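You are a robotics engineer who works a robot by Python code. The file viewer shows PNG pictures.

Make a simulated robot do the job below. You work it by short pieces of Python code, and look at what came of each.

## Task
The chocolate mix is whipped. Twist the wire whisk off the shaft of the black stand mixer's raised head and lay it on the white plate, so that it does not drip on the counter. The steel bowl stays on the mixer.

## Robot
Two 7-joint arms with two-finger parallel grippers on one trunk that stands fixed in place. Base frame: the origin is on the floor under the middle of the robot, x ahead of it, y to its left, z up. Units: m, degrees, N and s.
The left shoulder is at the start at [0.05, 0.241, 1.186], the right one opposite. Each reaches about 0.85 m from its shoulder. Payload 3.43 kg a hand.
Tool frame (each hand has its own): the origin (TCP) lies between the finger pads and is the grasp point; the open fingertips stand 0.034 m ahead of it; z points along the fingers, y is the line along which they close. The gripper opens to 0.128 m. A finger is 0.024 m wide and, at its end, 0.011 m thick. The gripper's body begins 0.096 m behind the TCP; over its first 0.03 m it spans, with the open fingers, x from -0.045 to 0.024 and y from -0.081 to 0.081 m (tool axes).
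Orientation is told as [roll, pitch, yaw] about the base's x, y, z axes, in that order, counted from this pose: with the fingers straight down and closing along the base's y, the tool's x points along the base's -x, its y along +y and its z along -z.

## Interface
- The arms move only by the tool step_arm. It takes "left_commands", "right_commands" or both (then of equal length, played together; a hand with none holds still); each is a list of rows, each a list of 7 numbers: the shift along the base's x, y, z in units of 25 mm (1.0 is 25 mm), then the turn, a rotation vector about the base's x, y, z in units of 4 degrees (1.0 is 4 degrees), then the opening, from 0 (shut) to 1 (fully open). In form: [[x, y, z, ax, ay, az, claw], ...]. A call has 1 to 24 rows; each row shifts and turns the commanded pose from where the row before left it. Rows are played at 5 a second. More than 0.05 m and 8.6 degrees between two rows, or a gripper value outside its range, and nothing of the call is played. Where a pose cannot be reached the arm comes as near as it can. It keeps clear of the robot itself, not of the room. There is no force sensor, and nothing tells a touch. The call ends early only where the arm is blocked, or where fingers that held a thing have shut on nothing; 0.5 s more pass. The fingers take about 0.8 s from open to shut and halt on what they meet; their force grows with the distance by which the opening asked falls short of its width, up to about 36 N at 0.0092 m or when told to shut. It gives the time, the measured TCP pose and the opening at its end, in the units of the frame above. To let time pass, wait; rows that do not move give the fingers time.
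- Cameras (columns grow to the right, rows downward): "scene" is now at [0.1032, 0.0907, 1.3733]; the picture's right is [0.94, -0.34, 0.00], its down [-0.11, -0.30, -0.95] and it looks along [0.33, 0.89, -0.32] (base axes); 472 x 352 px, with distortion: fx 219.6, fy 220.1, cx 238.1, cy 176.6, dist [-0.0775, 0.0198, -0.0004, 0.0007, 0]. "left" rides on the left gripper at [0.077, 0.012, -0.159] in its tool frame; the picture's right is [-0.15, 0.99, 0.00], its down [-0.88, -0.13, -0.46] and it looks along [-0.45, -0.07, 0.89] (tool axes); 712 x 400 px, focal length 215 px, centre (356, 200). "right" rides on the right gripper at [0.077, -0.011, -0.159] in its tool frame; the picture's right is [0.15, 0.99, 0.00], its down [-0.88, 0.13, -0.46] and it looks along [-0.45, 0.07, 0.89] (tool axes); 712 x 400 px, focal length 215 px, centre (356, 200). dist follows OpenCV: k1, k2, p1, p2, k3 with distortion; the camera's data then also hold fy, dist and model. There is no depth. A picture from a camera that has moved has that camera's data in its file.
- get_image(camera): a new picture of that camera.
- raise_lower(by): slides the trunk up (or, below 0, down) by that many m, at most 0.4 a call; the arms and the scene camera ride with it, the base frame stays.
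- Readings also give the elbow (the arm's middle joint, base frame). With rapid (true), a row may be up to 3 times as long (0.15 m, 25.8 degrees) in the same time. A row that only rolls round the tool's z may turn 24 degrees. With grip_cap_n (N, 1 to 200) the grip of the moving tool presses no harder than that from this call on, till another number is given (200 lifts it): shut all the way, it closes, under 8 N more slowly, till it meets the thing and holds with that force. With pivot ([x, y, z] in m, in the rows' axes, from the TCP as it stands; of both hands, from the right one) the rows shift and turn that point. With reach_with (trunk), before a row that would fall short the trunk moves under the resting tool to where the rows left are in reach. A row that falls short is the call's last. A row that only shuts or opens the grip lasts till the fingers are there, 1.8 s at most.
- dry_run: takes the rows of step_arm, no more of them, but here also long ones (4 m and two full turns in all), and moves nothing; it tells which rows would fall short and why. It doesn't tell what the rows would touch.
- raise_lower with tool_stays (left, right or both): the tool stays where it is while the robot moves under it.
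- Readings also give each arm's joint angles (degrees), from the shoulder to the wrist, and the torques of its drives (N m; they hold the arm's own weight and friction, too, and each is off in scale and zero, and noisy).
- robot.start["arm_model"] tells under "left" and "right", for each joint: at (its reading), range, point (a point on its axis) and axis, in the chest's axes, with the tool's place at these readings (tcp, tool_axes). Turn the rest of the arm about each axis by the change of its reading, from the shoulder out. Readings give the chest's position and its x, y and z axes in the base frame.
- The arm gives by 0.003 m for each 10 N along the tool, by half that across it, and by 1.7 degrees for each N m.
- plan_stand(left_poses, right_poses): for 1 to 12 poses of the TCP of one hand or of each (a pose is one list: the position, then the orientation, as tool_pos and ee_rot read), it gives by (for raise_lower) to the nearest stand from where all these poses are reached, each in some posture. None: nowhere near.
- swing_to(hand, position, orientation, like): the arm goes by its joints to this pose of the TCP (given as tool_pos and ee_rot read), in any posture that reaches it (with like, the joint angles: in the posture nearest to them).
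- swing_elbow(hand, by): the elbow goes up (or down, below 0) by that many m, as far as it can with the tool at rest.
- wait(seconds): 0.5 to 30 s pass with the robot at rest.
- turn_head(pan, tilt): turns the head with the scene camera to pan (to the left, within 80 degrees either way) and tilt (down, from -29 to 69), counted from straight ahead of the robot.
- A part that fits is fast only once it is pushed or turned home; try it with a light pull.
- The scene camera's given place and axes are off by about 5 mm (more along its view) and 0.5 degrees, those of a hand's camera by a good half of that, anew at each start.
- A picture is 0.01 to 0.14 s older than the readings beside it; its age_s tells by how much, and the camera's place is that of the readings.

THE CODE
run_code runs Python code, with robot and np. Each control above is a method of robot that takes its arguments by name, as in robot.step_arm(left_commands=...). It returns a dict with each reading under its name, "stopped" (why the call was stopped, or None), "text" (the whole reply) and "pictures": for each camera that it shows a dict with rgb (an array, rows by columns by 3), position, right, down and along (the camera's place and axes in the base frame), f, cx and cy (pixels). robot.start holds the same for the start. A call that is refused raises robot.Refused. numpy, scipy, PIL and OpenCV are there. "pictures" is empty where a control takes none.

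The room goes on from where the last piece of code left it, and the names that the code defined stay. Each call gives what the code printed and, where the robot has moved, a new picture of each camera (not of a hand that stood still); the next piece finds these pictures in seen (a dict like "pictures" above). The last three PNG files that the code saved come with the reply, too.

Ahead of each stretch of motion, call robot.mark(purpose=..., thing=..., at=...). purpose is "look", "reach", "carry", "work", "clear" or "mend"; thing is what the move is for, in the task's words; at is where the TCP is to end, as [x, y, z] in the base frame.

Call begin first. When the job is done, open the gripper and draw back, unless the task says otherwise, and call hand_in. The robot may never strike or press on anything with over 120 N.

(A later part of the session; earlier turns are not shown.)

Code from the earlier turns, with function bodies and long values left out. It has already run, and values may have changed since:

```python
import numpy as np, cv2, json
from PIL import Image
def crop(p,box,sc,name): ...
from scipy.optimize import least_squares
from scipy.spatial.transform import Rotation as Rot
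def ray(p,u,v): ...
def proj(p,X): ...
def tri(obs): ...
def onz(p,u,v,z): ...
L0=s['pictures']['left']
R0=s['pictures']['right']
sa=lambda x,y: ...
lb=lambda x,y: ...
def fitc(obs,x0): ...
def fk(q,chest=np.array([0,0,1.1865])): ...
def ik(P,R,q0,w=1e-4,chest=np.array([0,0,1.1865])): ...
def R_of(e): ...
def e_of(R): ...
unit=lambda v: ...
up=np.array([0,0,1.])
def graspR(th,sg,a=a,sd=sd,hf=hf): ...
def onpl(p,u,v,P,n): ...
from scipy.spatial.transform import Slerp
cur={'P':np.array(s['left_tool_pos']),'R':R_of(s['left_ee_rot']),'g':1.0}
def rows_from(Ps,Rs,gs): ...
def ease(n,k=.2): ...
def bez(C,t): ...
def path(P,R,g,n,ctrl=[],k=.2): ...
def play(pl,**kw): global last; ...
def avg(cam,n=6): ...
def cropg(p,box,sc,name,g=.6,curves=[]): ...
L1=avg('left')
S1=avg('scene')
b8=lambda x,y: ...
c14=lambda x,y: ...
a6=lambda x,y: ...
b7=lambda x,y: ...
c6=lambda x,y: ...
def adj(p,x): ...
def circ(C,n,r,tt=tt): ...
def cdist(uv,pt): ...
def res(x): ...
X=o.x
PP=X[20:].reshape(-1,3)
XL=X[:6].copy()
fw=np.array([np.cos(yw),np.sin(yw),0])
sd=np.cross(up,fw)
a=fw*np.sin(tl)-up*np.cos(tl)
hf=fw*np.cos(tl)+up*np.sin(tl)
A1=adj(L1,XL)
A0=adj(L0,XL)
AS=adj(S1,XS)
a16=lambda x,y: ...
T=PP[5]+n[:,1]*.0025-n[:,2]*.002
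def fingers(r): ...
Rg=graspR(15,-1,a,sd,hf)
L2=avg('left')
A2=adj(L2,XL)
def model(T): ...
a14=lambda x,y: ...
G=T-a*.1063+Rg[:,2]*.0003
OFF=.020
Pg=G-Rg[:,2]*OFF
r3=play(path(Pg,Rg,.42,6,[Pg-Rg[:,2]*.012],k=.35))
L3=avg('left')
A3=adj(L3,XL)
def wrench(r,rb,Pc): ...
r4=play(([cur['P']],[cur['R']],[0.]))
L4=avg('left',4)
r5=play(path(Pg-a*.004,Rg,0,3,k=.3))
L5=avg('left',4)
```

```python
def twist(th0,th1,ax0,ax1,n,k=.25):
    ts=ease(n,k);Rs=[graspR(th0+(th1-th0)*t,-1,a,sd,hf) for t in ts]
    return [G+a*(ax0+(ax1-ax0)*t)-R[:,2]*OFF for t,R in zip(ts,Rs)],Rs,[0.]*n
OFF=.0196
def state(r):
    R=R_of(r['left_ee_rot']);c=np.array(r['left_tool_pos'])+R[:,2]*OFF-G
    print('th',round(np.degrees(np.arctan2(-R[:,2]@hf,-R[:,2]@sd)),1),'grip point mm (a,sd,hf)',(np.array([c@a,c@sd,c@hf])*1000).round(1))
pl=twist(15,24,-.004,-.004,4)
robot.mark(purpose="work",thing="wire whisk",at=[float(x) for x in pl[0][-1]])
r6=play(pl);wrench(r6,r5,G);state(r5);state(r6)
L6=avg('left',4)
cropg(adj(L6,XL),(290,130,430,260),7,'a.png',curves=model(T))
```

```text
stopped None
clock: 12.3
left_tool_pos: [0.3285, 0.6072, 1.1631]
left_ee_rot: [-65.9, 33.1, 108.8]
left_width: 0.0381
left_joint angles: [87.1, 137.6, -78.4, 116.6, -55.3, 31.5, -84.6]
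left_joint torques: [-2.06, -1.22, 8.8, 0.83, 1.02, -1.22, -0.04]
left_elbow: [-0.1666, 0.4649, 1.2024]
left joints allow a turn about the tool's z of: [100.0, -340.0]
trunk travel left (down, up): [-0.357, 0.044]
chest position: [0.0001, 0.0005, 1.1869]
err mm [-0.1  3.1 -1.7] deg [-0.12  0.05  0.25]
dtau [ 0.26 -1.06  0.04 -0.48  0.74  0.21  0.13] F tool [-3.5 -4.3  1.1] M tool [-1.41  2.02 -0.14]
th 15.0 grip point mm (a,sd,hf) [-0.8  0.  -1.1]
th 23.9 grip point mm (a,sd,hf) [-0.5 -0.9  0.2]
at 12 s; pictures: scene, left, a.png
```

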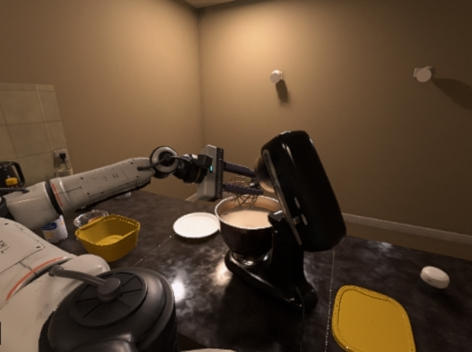

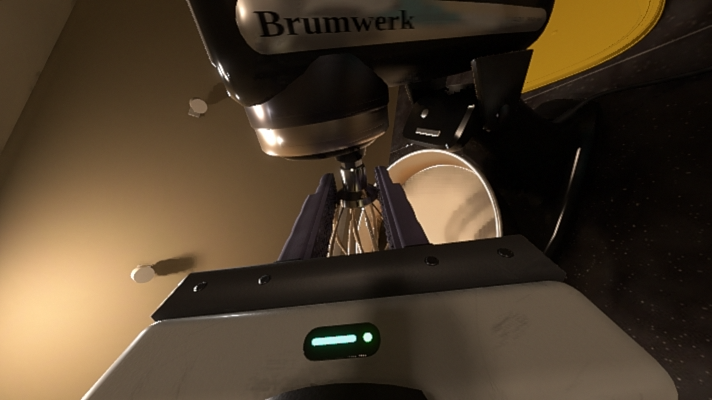

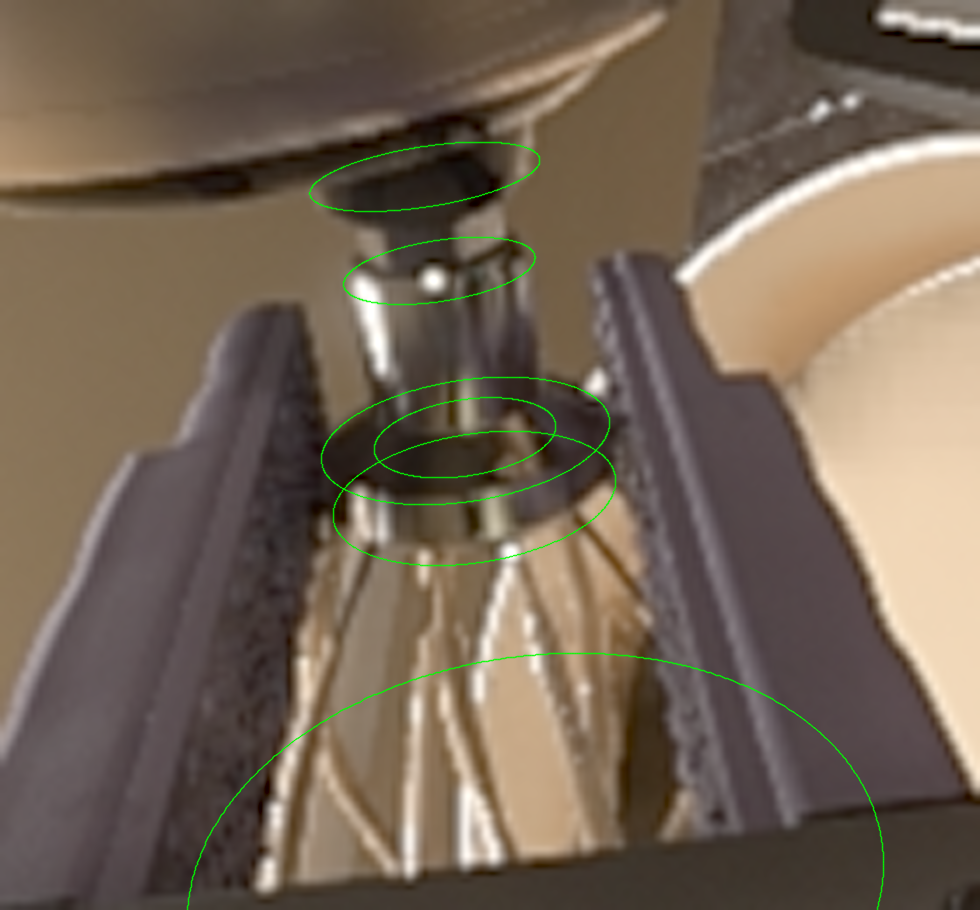

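```python
pl=twist(24,45,-.004,-.001,7)
robot.mark(purpose="work",thing="wire whisk",at=[float(x) for x in pl[0][-1]])
r7=play(pl);state(r7)
L7=avg('left',4)
cropg(adj(L7,XL),(290,130,430,260),7,'a.png',curves=model(T))
```

```text
stopped None
clock: 13.9
left_tool_pos: [0.3301, 0.6119, 1.168]
left_ee_rot: [-45.2, 32.8, 108.3]
left_width: 0.0379
left_joint angles: [78.2, 125.5, -64.6, 97.8, -48.8, 60.8, -87.3]
left_joint torques: [-0.36, 1.95, 7.71, -1.41, 0.82, -1.01, -0.07]
left_elbow: [-0.1113, 0.5046, 1.227]
left joints allow a turn about the tool's z of: [90.0, -310.0]
trunk travel left (down, up): [-0.357, 0.044]
chest position: [-0.0002, -0.0, 1.1864]
err mm [-0.5  1.1 -0.1] deg [ 0.24 -0.1  -0.09]
th 44.9 grip point mm (a,sd,hf) [0.1 0.1 0.6]
at 14 s; pictures: scene, left, a.png
```

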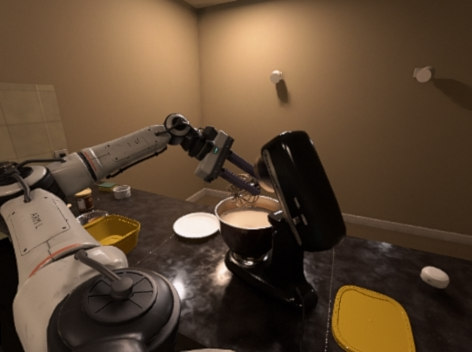

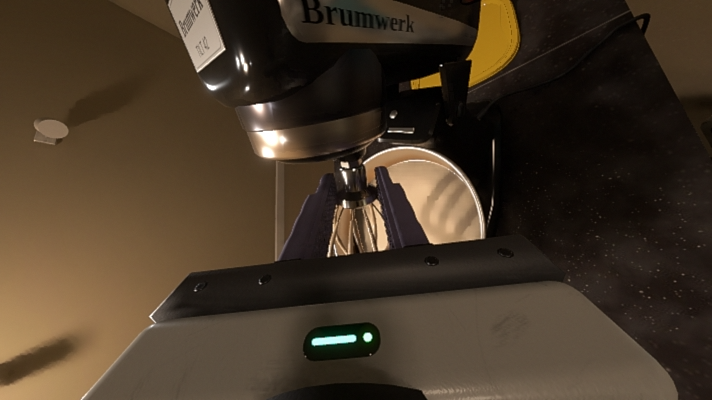

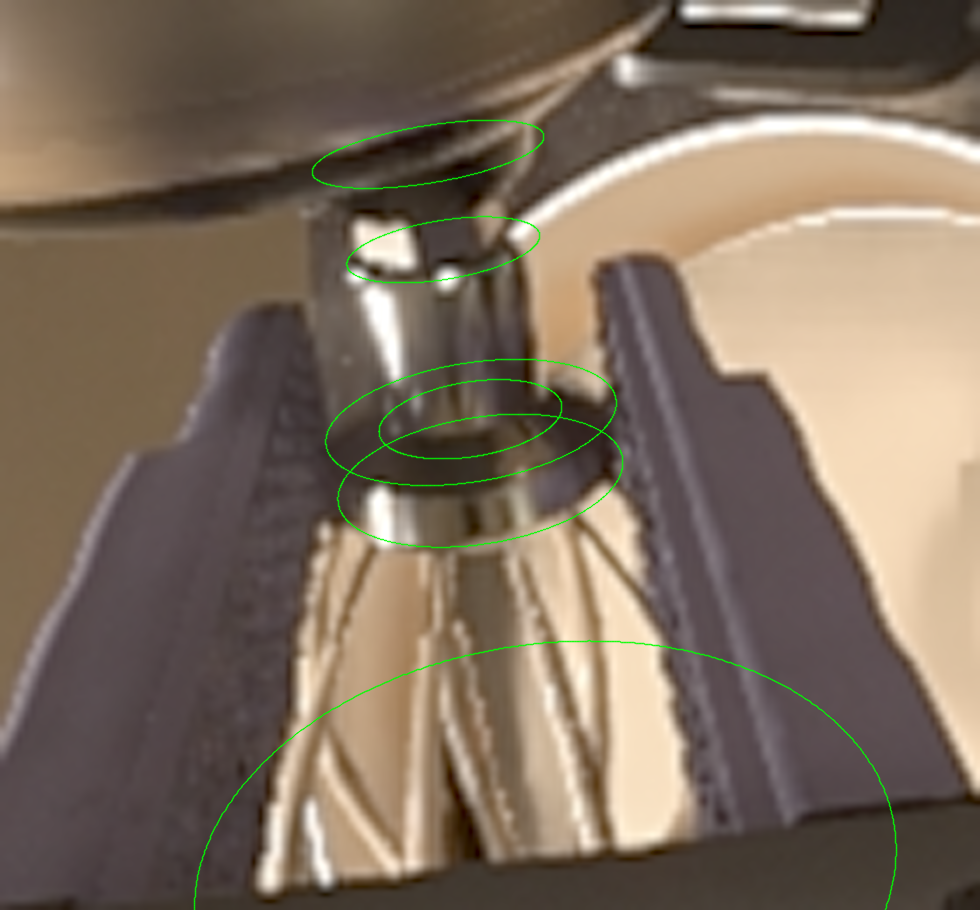

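```python
pl=twist(45,60,-.001,.003,6)
robot.mark(purpose="work",thing="wire whisk",at=[float(x) for x in pl[0][-1]])
r8=play(pl);state(r8)
L8=avg('left',4)
cropg(adj(L8,XL),(290,130,430,260),7,'a.png',curves=model(T))
```

```text
stopped None
clock: 15.5
left_tool_pos: [0.3327, 0.6174, 1.1683]
left_ee_rot: [-30.3, 33.2, 108.6]
left_width: 0.0379
left_joint angles: [68.4, 114.8, -52.4, 81.6, -49.3, 81.2, -88.2]
left_joint torques: [1.69, 5.88, 7.02, -0.98, 0.87, -0.71, -0.04]
left_elbow: [-0.0534, 0.5271, 1.24]
left joints allow a turn about the tool's z of: [90.0, -310.0]
trunk travel left (down, up): [-0.357, 0.044]
chest position: [0.0002, -0.0, 1.1864]
err mm [-0.1  0.5 -0.2] deg [-0.11 -0.3   0.26]
th 59.6 grip point mm (a,sd,hf) [ 3.6 -0.1  0.2]
at 15 s; pictures: scene, left, a.png
```

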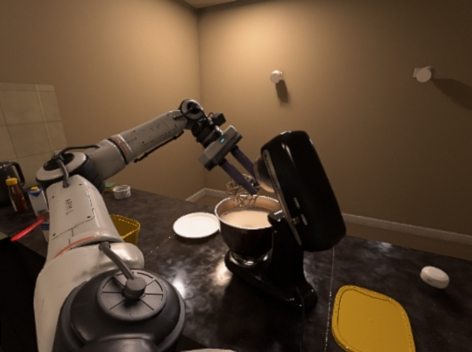

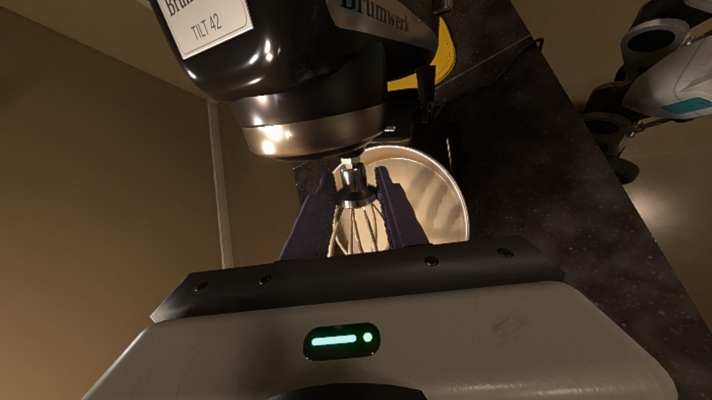

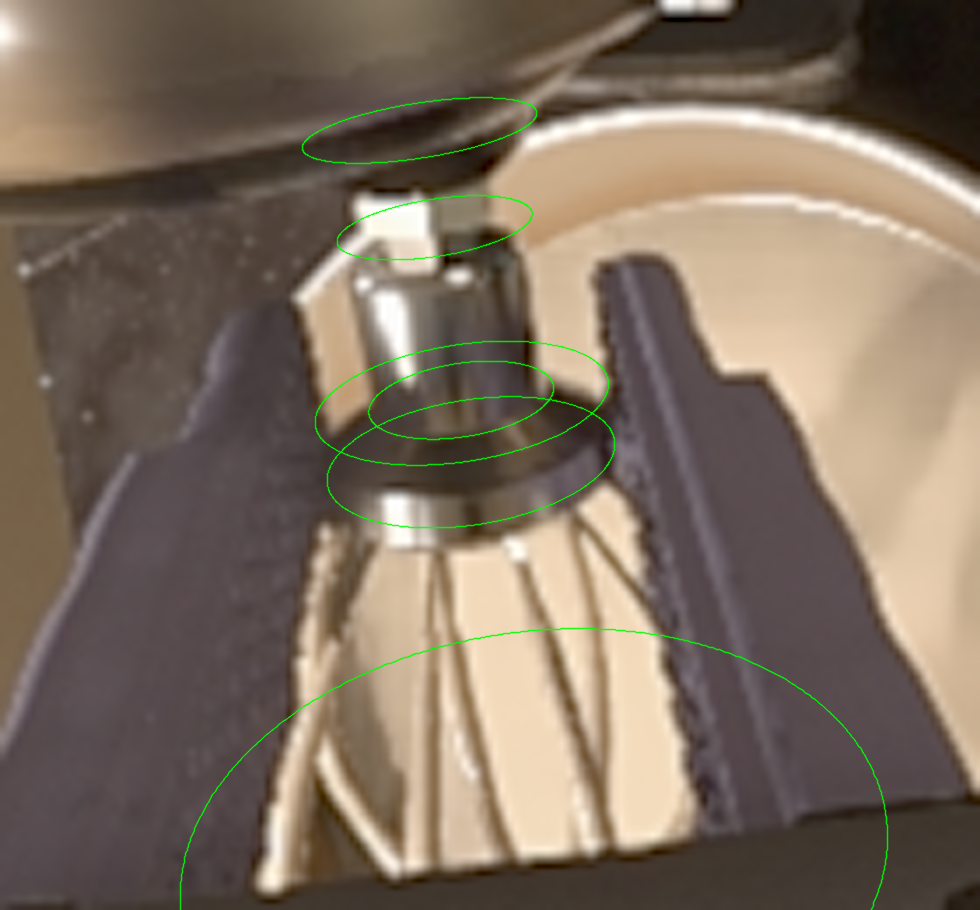

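```python
pl=twist(60,59.5,.003,.014,4)
robot.mark(purpose="work",thing="wire whisk",at=[float(x) for x in pl[0][-1]])
r9=play(pl);state(r9)
L9=avg('left',4)
cropg(adj(L9,XL),(290,120,430,250),7,'a.png',curves=model(T)[4:5])
```

```text
stopped None
clock: 16.5
left_tool_pos: [0.3308, 0.6249, 1.1637]
left_ee_rot: [-30.3, 33.2, 108.6]
left_width: 0.0379
left_joint angles: [68.7, 114.5, -53.7, 80.0, -49.0, 81.4, -90.1]
left_joint torques: [0.98, 5.29, 7.2, -1.07, 0.74, -0.68, 0.01]
left_elbow: [-0.0494, 0.5317, 1.2393]
left joints allow a turn about the tool's z of: [90.0, -320.0]
trunk travel left (down, up): [-0.357, 0.044]
chest position: [0.0001, -0.0, 1.1864]
err mm [ 1.  -0.6  1.2] deg [-0.24  0.1  -0.01]
th 59.6 grip point mm (a,sd,hf) [12.5 -0.7  0.5]
at 17 s; pictures: scene, left, a.png
```

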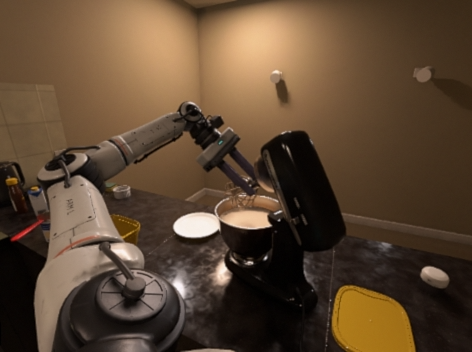

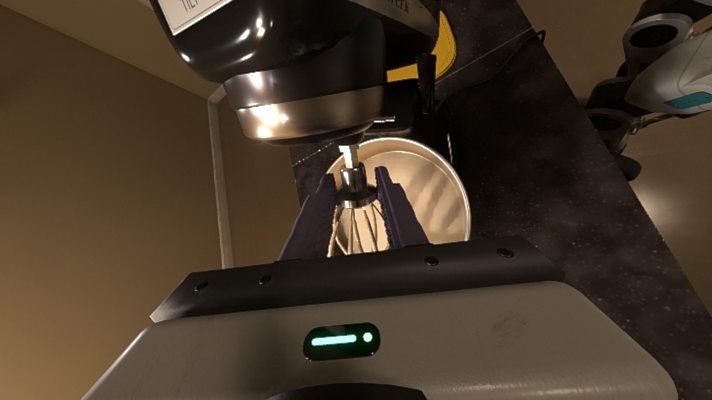

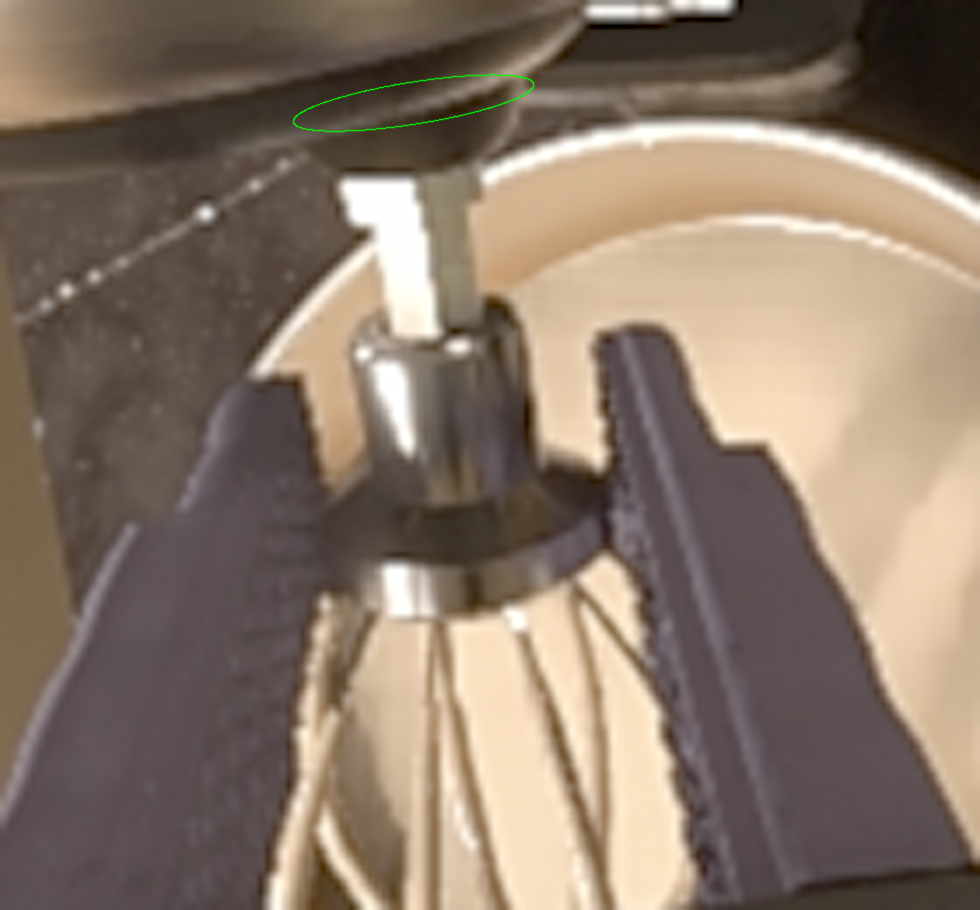

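```python
pl=twist(59.5,59.5,.014,.037,6)
robot.mark(purpose="work",thing="wire whisk",at=[float(x) for x in pl[0][-1]])
r10=play(pl);state(r10)
L10=avg('left',3)
cropg(adj(L10,XL),(290,90,430,250),6,'a.png',curves=model(T)[4:5])
cropg(S1,(165,200,230,250),14,'b.png',g=1)
cropg(L0,(545,0,660,110),9,'c.png',g=1.6)
```

```text
stopped None
clock: 18.0
left_tool_pos: [0.3244, 0.6433, 1.1496]
left_ee_rot: [-30.3, 33.2, 108.6]
left_width: 0.0379
left_joint angles: [69.3, 114.0, -56.5, 76.4, -48.4, 81.8, -94.2]
left_joint torques: [0.72, 5.35, 7.1, -0.97, 0.8, -0.57, 0.01]
left_elbow: [-0.0508, 0.5303, 1.2367]
left joints allow a turn about the tool's z of: [80.0, -330.0]
trunk travel left (down, up): [-0.357, 0.044]
chest position: [0.0001, -0.0, 1.1864]
err mm [ 0.7 -0.5 -0.3] deg [-0.24  0.1  -0.01]
th 59.6 grip point mm (a,sd,hf) [36.6 -0.5 -0.7]
at 18 s; pictures: scene, left, a.png, b.png, c.png
```

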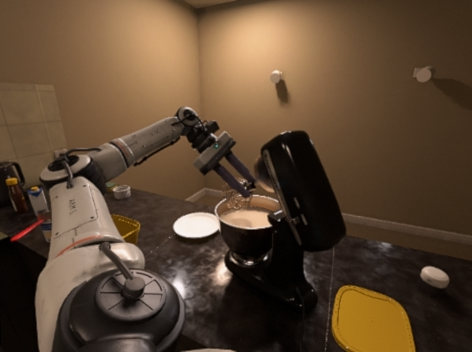

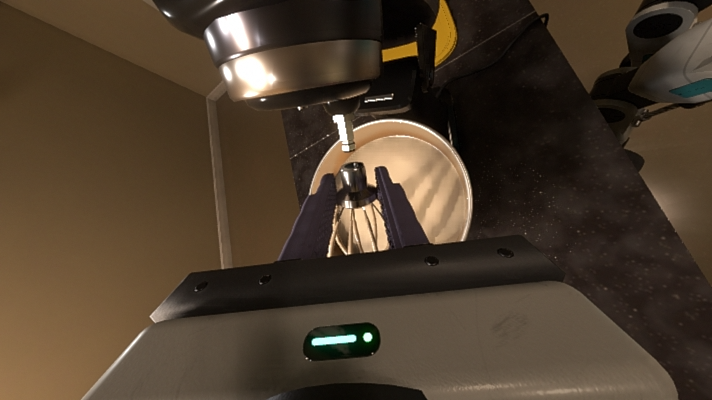

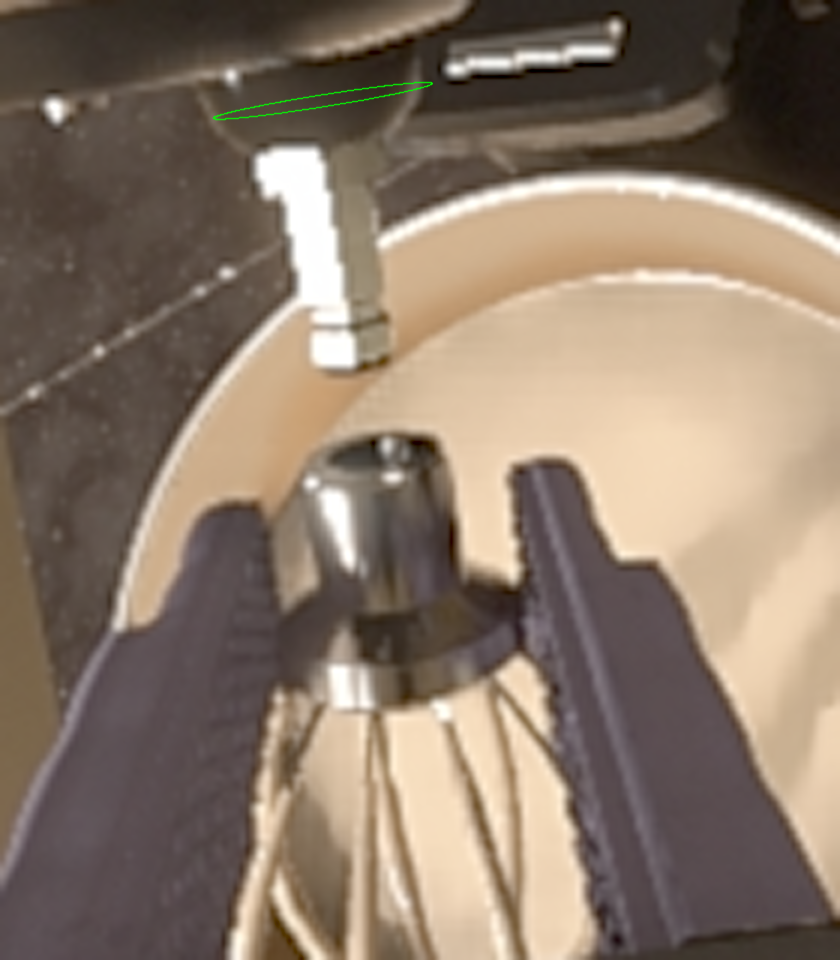

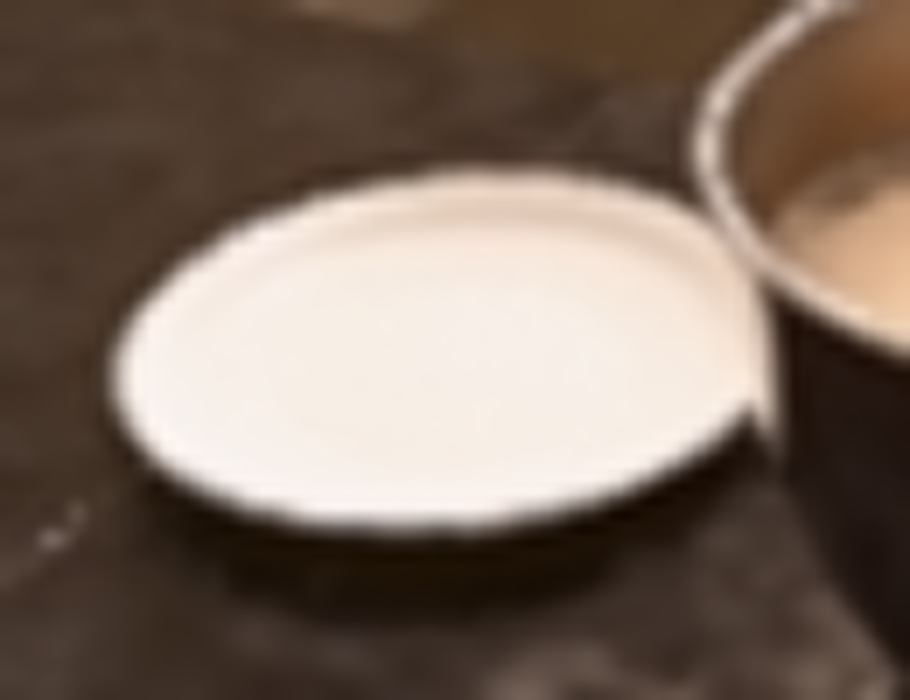

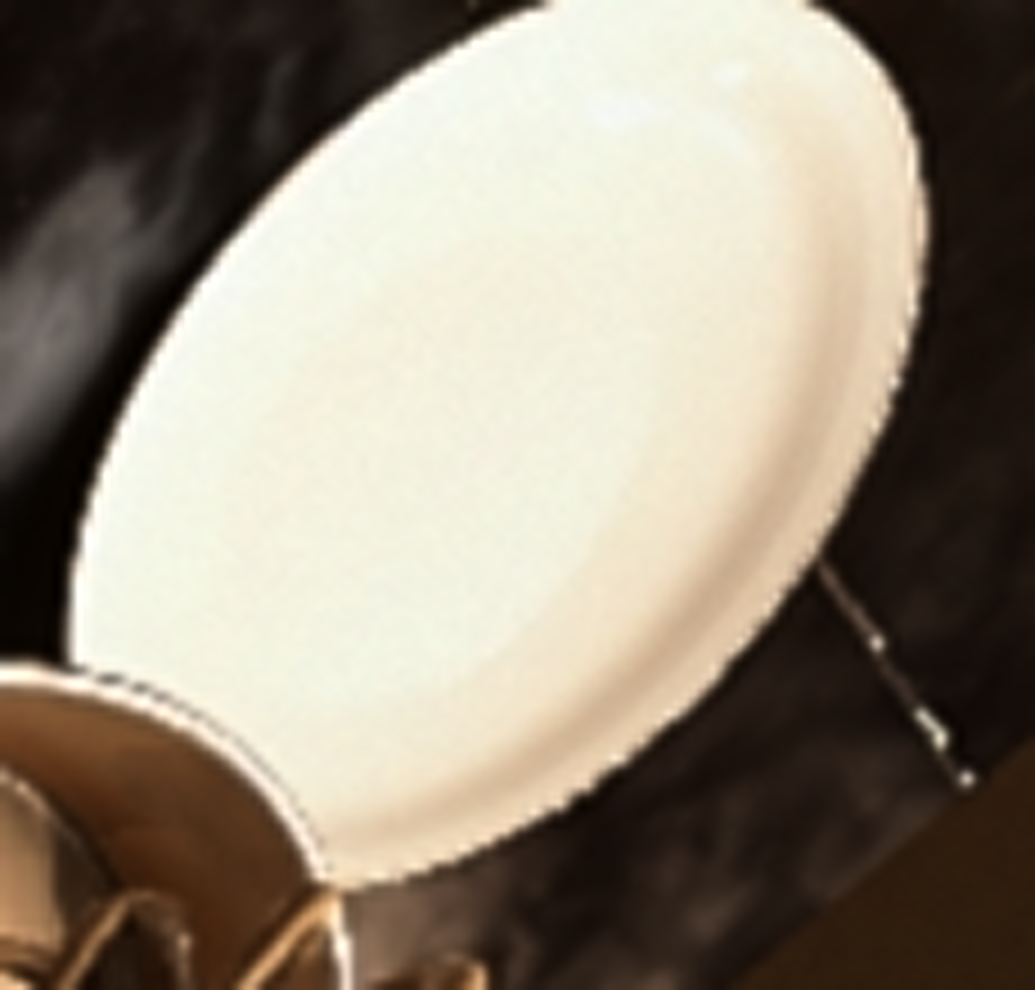

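```python
def ortho(p,z,x0,x1,y0,y1,res=.001):
    xs=np.arange(x0,x1,res);ys=np.arange(y0,y1,res);XX,YY=np.meshgrid(xs,ys)
    uv=proj(p,np.c_[XX.ravel(),YY.ravel(),np.full(XX.size,z)]).astype(np.float32)
    return cv2.remap(np.asarray(p['rgb'],np.float32),uv[:,0].reshape(XX.shape),uv[:,1].reshape(XX.shape),cv2.INTER_LINEAR)
def hp(im):
    g=np.log(im.mean(2)+5);return cv2.GaussianBlur(g,(0,0),1.5)-cv2.GaussianBlur(g,(0,0),6)
reg=(.05,.2,.5,.68)
for nm,p,q in [('1-8',L1,L8),('0-8',L0,L8),('2-8',L2,L8),('1-3',L1,L3),('0-1',L0,L1),('7-10',L7,L10)]:
  for xl in (XL,np.zeros(6)):
    zs=np.arange(.82,.92,.001);sc=[np.corrcoef(hp(ortho(adj(p,xl),z,*reg)).ravel(),hp(ortho(adj(q,xl),z,*reg)).ravel())[0,1] for z in zs]
    print(nm,round(zs[np.argmax(sc)],3),round(max(sc),2),end=' ; ')
  print()
c9=lambda x,y:(545+x/9-.5,y/9-.5);s14=lambda x,y:(165+x/14-.5,200+y/14-.5)
pL=[c9(*q) for q in [(70,620),(95,475),(160,335),(270,190),(400,80),(530,8),(830,12),(900,95),(930,220),(900,385),(820,560),(700,700),(560,810),(440,865),(360,887)]]
pS=[s14(*q) for q in [(110,375),(150,295),(250,222),(370,180),(490,168),(600,180),(680,208),(145,455),(260,515),(420,537),(560,515),(680,465)]]
def fit2(P):
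    o=least_squares(lambda x:np.linalg.norm(P[:,:2]-x[:2],axis=1)-x[2],[.2,.9,.1]);return o.x.round(4),round(np.abs(o.fun).max(),4)
for z in (.865,.875,.885,.895):
    print(z,[fit2(np.array([onz(c,*q,z) for q in pts])) for c,pts in ((A0,pL),(L0,pL),(AS,pS),(S1,pS))])
```

```text
1-8 0.853 0.1 ; 1-8 0.85 0.09 ; 
0-8 0.907 0.05 ; 0-8 0.895 0.06 ; 
2-8 0.82 0.03 ; 2-8 0.82 0.03 ; 
1-3 0.893 0.05 ; 1-3 0.898 0.05 ; 
0-1 0.86 0.14 ; 0-1 0.826 0.13 ; 
7-10 0.875 0.07 ; 7-10 0.87 0.07 ; 
0.865 [(array([0.2193, 0.9331, 0.1034]), np.float64(0.0022)), (array([0.2235, 0.9257, 0.1024]), np.float64(0.002)), (array([0.2218, 0.9348, 0.1045]), np.float64(0.0033)), (array([0.2239, 0.9513, 0.1085]), np.float64(0.0048))]
0.875 [(array([0.2193, 0.9235, 0.1018]), np.float64(0.0021)), (array([0.2234, 0.9163, 0.1007]), np.float64(0.0019)), (array([0.2195, 0.9183, 0.1024]), np.float64(0.0032)), (array([0.2215, 0.9344, 0.1063]), np.float64(0.0047))]
0.885 [(array([0.2193, 0.914 , 0.1001]), np.float64(0.0021)), (array([0.2233, 0.9069, 0.0991]), np.float64(0.0019)), (array([0.2172, 0.9019, 0.1004]), np.float64(0.0031)), (array([0.2192, 0.9175, 0.1042]), np.float64(0.0046))]
0.895 [(array([0.2193, 0.9045, 0.0985]), np.float64(0.002)), (array([0.2233, 0.8975, 0.0974]), np.float64(0.0019)), (array([0.2149, 0.8855, 0.0983]), np.float64(0.0031)), (array([0.2168, 0.9006, 0.1021]), np.float64(0.0045))]
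at 18 s; pictures: none, as the robot has not moved
```

```python
ims=[]
for p in (A0,A1,adj(L8,XL),R0,AS,A2):
    im=ortho(p,.865,-.1,.7,.1,1.1,.0018);ims.append((np.clip(im/255,0,1)**.5*255).astype(np.uint8)[::-1])
Image.fromarray(np.vstack([np.hstack(ims[:3]),np.hstack(ims[3:])])).save('a.png')
def grad(im):
    g=np.log(im+6);g=cv2.GaussianBlur(g,(0,0),2)-cv2.GaussianBlur(g,(0,0),12);return g.ravel()
for nm,reg in (('edge',(0.0,.22,.27,.52)),('lid',(.41,.5,.24,.36))):
  for n2,p,q in [('0-8',A0,adj(L8,XL)),('0-7',A0,adj(L7,XL)),('0-1',A0,A1),('R-1',R0,A1),('R-0',R0,A0),('R-7',R0,adj(L7,XL)),('0-2',A0,A2),('R-2',R0,A2)]:
    zs=np.arange(.83,.91,.001);sc=[np.corrcoef(grad(ortho(p,z,*reg)),grad(ortho(q,z,*reg)))[0,1] for z in zs]
    print(nm,n2,round(zs[np.argmax(sc)],3),round(max(sc),2))
```

```text
edge 0-8 0.854 0.03
edge 0-7 0.856 0.04
edge 0-1 0.864 0.05
edge R-1 0.864 0.04
edge R-0 0.868 0.06
edge R-7 0.863 0.05
edge 0-2 0.91 -0.0
edge R-2 0.91 0.06
lid 0-8 0.859 0.51
lid 0-7 0.861 0.64
lid 0-1 0.864 0.85
lid R-1 0.861 0.77
lid R-0 0.862 0.83
lid R-7 0.862 0.61
lid 0-2 0.865 0.28
lid R-2 0.862 0.25
at 18 s; pictures: a.png
```

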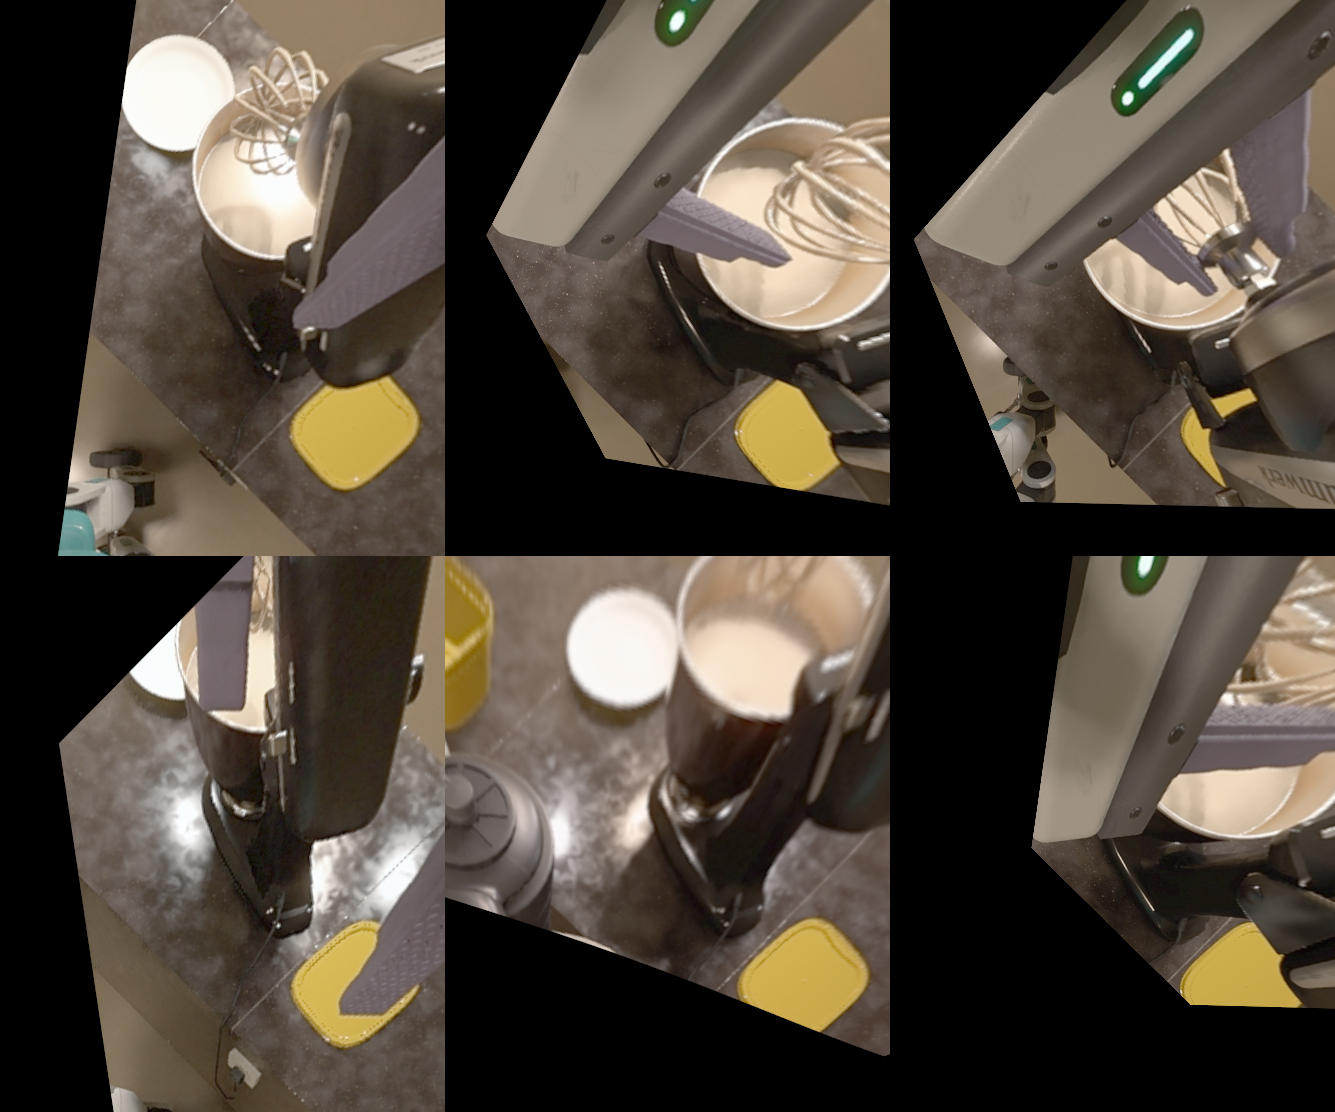

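```python
PC=np.array([.220,.921,.863])
def placeR(psi,tilt):
    h=np.array([np.cos(np.radians(psi)),np.sin(np.radians(psi)),0]);t=np.radians(tilt)
    x=-(h*np.cos(t)+up*np.sin(t));z=h*np.sin(t)-up*np.cos(t);return np.c_[x,np.cross(z,x),z],h
Rpl,hh=placeR(68,22)
Gpl=PC-hh*.048+up*.022;Ppl=Gpl-Rpl[:,2]*OFF
Ph=Ppl+up*.06
t24=np.linspace(0,2*np.pi,24)
prof=[(-.126,.012),(-.102,.019),(-.093,.02),(-.075,.036),(-.055,.048),(-.035,.053),(-.02,.048),(-.008,.035),(0,.015)]
WH=np.vstack([np.c_[np.full(24,-(t+.1063)),r*np.cos(t24),OFF+r*np.sin(t24)] for t,r in prof])
def boxp(x,y,z): return np.array([[i,j,k] for i in np.linspace(*x,5) for j in np.linspace(*y,7) for k in np.linspace(*z,5)])
HAND=np.vstack([boxp((-.012,.012),(-.04,.04),(-.096,.034)),boxp((-.05,.035),(-.085,.085),(-.18,-.096)),boxp((.03,.105),(-.04,.06),(-.2,-.14))])
lc=PP[:4].mean(0)
def clear(P,R):
    out=[]
    for S_ in (WH,HAND):
        W=P+S_@R.T;d=W-X[12:15];rr=np.hypot(d[:,0],d[:,1])
        db=np.where((d[:,2]<0)&(rr>.11),rr-.11,np.hypot(rr-.11,d[:,2])).min()
        l=W-lc;b=np.c_[np.abs(l@sd)-.062,l@hf,np.maximum(l@a-.075,-l@a-.08)]
        out+=[db,np.linalg.norm(np.maximum(b,0),axis=1).min()]
    W=P+WH@R.T;out.append(np.linalg.norm(W-(T-a*.103),axis=1).min())
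    return np.round(out,3)
P0=cur['P'];n_=22
pl=path(Ph,Rpl,0,n_,[P0+hf*.075+fw*.02,Ph+up*.27+np.array([0,.02,0])],k=.2)
ts=ease(n_,.2);sl=Slerp([0,1],Rot.from_matrix([cur['R'],Rpl]))
sm=lambda t:(lambda u:u*u*(3-2*u))(np.clip(t,0,1))
pl=(pl[0],[sl(sm((t-.03)/.9)).as_matrix() for t in ts],pl[2])
for p,r in zip(pl[0],pl[1]): print(p.round(3),clear(p,r))
print(clear(Ppl,Rpl))
rows=rows_from(pl[0]+[Ppl-up*.01],pl[1]+[Rpl],pl[2]+[0]);print(np.linalg.norm(np.array(rows)[:-1,:3],axis=1).max()*.025,np.linalg.norm(np.array(rows)[:,3:6],axis=1).max()*4)
print(robot.dry_run(left_commands=rows)['text'])
```

```text
[0.323 0.645 1.151] [0.033 0.06  0.079 0.054 0.018]
[0.322 0.649 1.155] [0.033 0.062 0.082 0.057 0.017]
[0.319 0.655 1.16 ] [0.032 0.064 0.087 0.064 0.019]
[0.315 0.665 1.168] [0.03  0.07  0.091 0.075 0.029]
[0.309 0.68  1.176] [0.029 0.079 0.091 0.085 0.045]
[0.301 0.696 1.182] [0.03  0.09  0.088 0.095 0.064]
[0.293 0.713 1.187] [0.039 0.104 0.084 0.108 0.085]
[0.283 0.731 1.189] [0.055 0.121 0.084 0.124 0.106]
[0.274 0.75  1.189] [0.071 0.14  0.088 0.136 0.127]
[0.264 0.768 1.187] [0.088 0.161 0.092 0.136 0.149]
[0.254 0.786 1.181] [0.1   0.183 0.099 0.132 0.171]
[0.245 0.803 1.173] [0.1   0.205 0.1   0.129 0.192]
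[0.235 0.819 1.16 ] [0.102 0.228 0.096 0.128 0.212]
[0.227 0.834 1.144] [0.106 0.252 0.094 0.132 0.232]
[0.219 0.846 1.125] [0.111 0.276 0.096 0.141 0.252]
[0.212 0.857 1.1  ] [0.118 0.3   0.103 0.147 0.271]
[0.207 0.865 1.071] [0.127 0.325 0.102 0.155 0.29 ]
[0.202 0.87  1.038] [0.134 0.344 0.072 0.165 0.31 ]
[0.2   0.871 1.007] [0.136 0.361 0.052 0.179 0.323]
[0.199 0.871 0.983] [0.137 0.374 0.045 0.191 0.333]
[0.199 0.87  0.968] [0.136 0.382 0.041 0.198 0.338]
[0.199 0.87  0.963] [0.136 0.384 0.04  0.201 0.34 ]
[0.136 0.417 0.031 0.234 0.371]
0.034288297443887554 7.061533004484826
every row is in reach
at 18 s; pictures: scene
```

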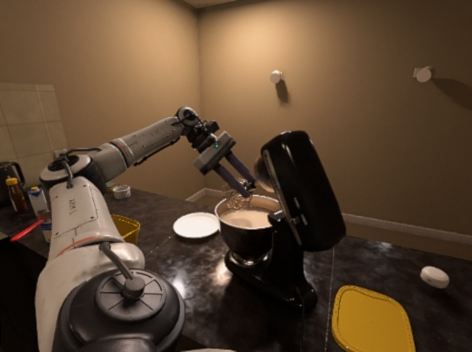

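```python
Rpl,hh=placeR(60,22)
Gpl=PC-hh*.048+up*.022;Ppl=Gpl-Rpl[:,2]*OFF;Ph=Ppl+up*.05
pl=path(Ph,Rpl,0,n_,[P0+hf*.08+fw*.02,Ph+up*.24+np.array([0,.02,0])],k=.2)
sl=Slerp([0,1],Rot.from_matrix([cur['R'],Rpl]))
pl=(pl[0],[sl(sm((t-.02)/.92)).as_matrix() for t in ts],pl[2])
cl=np.array([clear(p,r) for p,r in zip(pl[0],pl[1])]).min(0);print(cl,clear(Ppl,Rpl))
d=robot.dry_run(left_commands=rows_from(pl[0]+[Ppl-up*.01],pl[1]+[Rpl],pl[2]+[0]))['text'];print(d)
if 'every row' in d and cl[:4].min()>.022:
    robot.mark(purpose="carry",thing="wire whisk",at=[float(x) for x in Ppl])
    r11=play(pl)
    L11=avg('left',3);S11=avg('scene',3)
    cropg(adj(L11,XL),(180,40,540,290),3,'a.png',g=.8,curves=[circ(np.array([.22,.921,.877]),up,.1015)])
    cropg(S11,(140,150,250,250),9,'b.png',g=.8)
```

```text
[0.027 0.06  0.053 0.054 0.016] [0.143 0.416 0.05  0.241 0.371]
every row is in reach
stopped None
clock: 22.8
left_tool_pos: [0.1919, 0.8739, 0.9529]
left_ee_rot: [-0.1, -21.9, 60.4]
left_width: 0.0379
left_joint angles: [85.7, 105.8, -91.7, 52.7, -88.4, 64.3, -172.2]
left_joint torques: [0.25, 1.23, 6.18, -1.17, 0.0, -0.51, -0.03]
left_elbow: [-0.0169, 0.5446, 1.1902]
left joints allow a turn about the tool's z of: [0.0, -340.0]
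trunk travel left (down, up): [-0.357, 0.044]
chest position: [0.0002, -0.0, 1.1862]
err mm [-0.4  0.8 -0.3] deg [-0.13 -0.03  0.36]
at 23 s; pictures: scene, left, a.png, b.png
```

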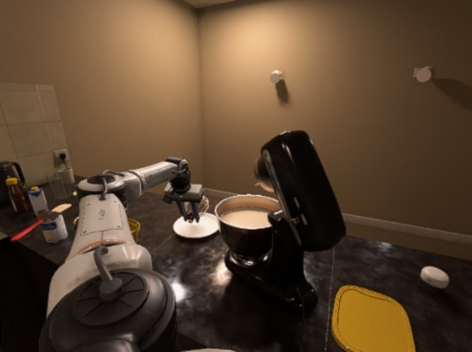

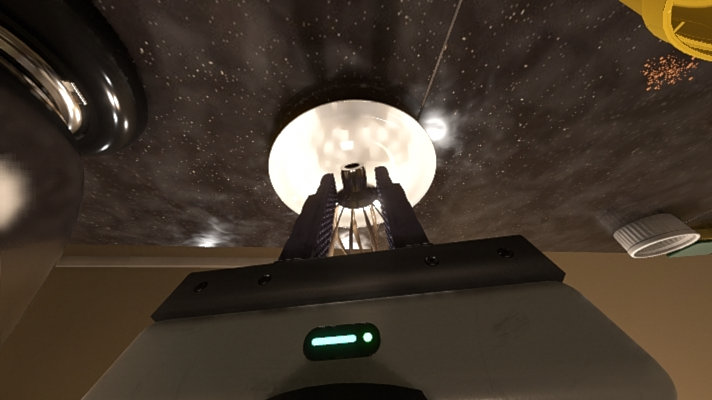

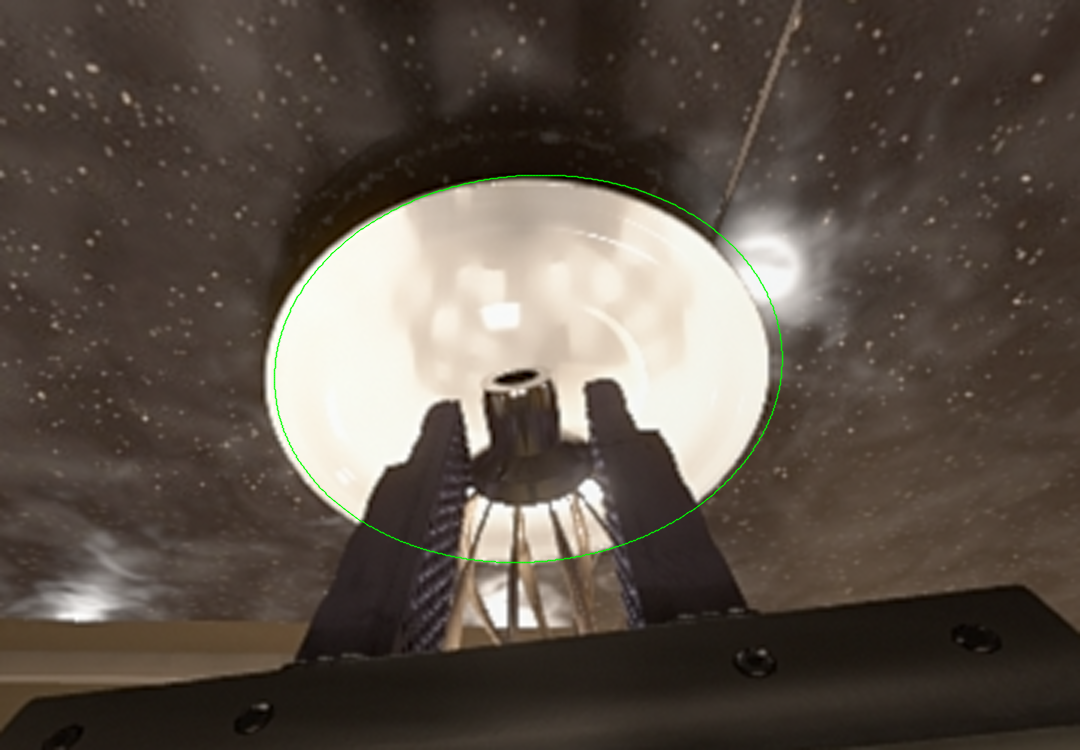

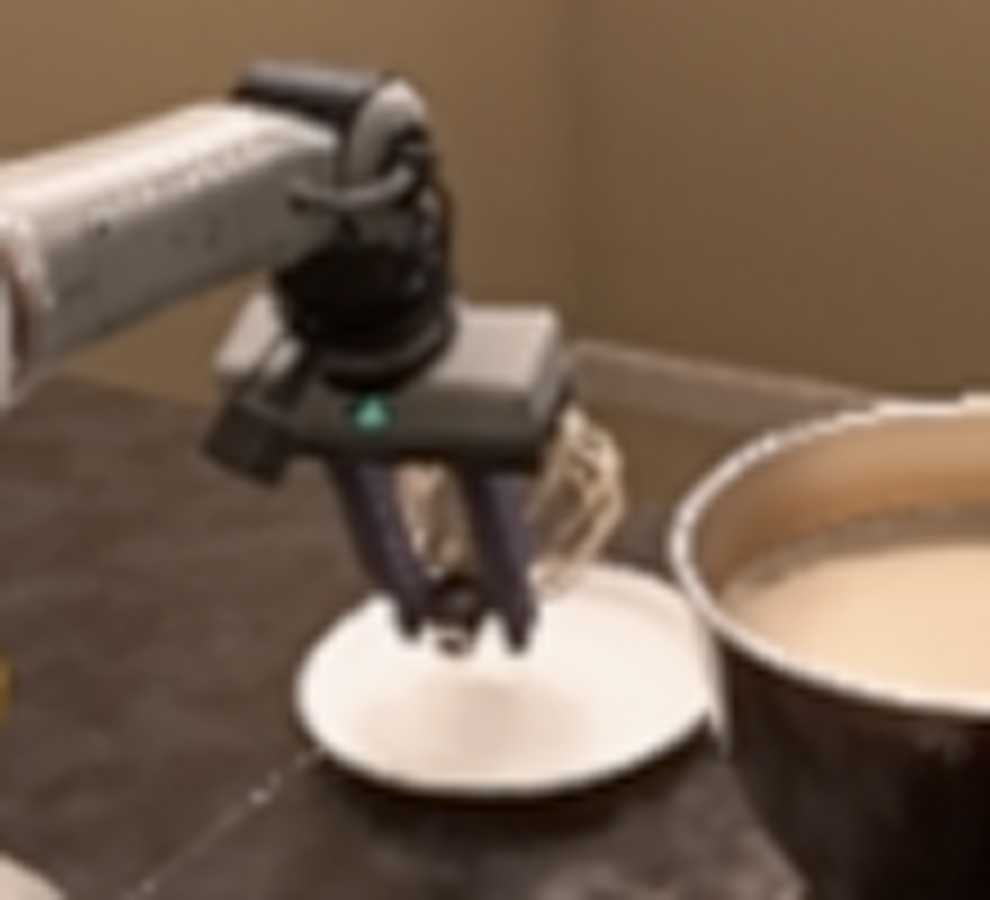

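```python
A11=adj(L11,XL)
a3=lambda x,y:(180+x/3-.5,40+y/3-.5)
p11=[a3(*q) for q in [(266,380),(285,300),(340,238),(420,197),(525,179),(630,197),(710,243),(757,305),(769,365),(750,440),(705,495),(530,563),(345,515),(290,455)]]
for z in (.865,.87,.875,.88,.885):
    print(z,[fit2(np.array([onz(c,*q,z) for q in pts])) for c,pts in ((A0,pL),(A11,p11),(L0,pL),(L11,p11))])
for z in (.84,.85,.86,.87):
  for c0,c1 in ((A0,A11),(L0,L11)):
    p,q=onz(c1,*a3(797,10),z),onz(c1,*a3(722,220),z);d=unit(q-p);nn=np.cross(up,d)
    print(z,d,[(round((onz(c0,*c9(*w),z)-p)@nn,4)) for w in ((825,570),(966,778))])
cropg(L11,(260,90,445,235),6,'a.png',g=3.5)
```

```text
0.865 [(array([0.2193, 0.9331, 0.1034]), np.float64(0.0022)), (array([0.23  , 0.9285, 0.1071]), np.float64(0.0013)), (array([0.2235, 0.9257, 0.1024]), np.float64(0.002)), (array([0.231 , 0.928 , 0.1071]), np.float64(0.0013))]
0.87 [(array([0.2193, 0.9283, 0.1026]), np.float64(0.0021)), (array([0.2273, 0.9246, 0.1046]), np.float64(0.0012)), (array([0.2234, 0.921 , 0.1015]), np.float64(0.002)), (array([0.2282, 0.9241, 0.1046]), np.float64(0.0013))]
0.875 [(array([0.2193, 0.9235, 0.1018]), np.float64(0.0021)), (array([0.2246, 0.9207, 0.102 ]), np.float64(0.0012)), (array([0.2234, 0.9163, 0.1007]), np.float64(0.0019)), (array([0.2255, 0.9202, 0.102 ]), np.float64(0.0013))]
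0.88 [(array([0.2193, 0.9188, 0.1009]), np.float64(0.0021)), (array([0.2219, 0.9168, 0.0994]), np.float64(0.0012)), (array([0.2234, 0.9116, 0.0999]), np.float64(0.0019)), (array([0.2227, 0.9162, 0.0994]), np.float64(0.0012))]
0.885 [(array([0.2193, 0.914 , 0.1001]), np.float64(0.0021)), (array([0.2193, 0.9128, 0.0968]), np.float64(0.0012)), (array([0.2233, 0.9069, 0.0991]), np.float64(0.0019)), (array([0.2199, 0.9123, 0.0968]), np.float64(0.0012))]
0.84 [0.697  0.7171 0.    ] [np.float64(0.0065), np.float64(0.0073)]
0.84 [0.7003 0.7138 0.    ] [np.float64(-0.0013), np.float64(-0.0007)]
0.85 [0.697  0.7171 0.    ] [np.float64(0.0034), np.float64(0.0042)]
0.85 [0.7003 0.7138 0.    ] [np.float64(-0.0043), np.float64(-0.0036)]
0.86 [0.697  0.7171 0.    ] [np.float64(0.0004), np.float64(0.0012)]
0.86 [0.7003 0.7138 0.    ] [np.float64(-0.0072), np.float64(-0.0066)]
0.87 [0.697  0.7171 0.    ] [np.float64(-0.0026), np.float64(-0.0019)]
0.87 [0.7003 0.7138 0.    ] [np.float64(-0.0102), np.float64(-0.0096)]
at 23 s; pictures: a.png
```

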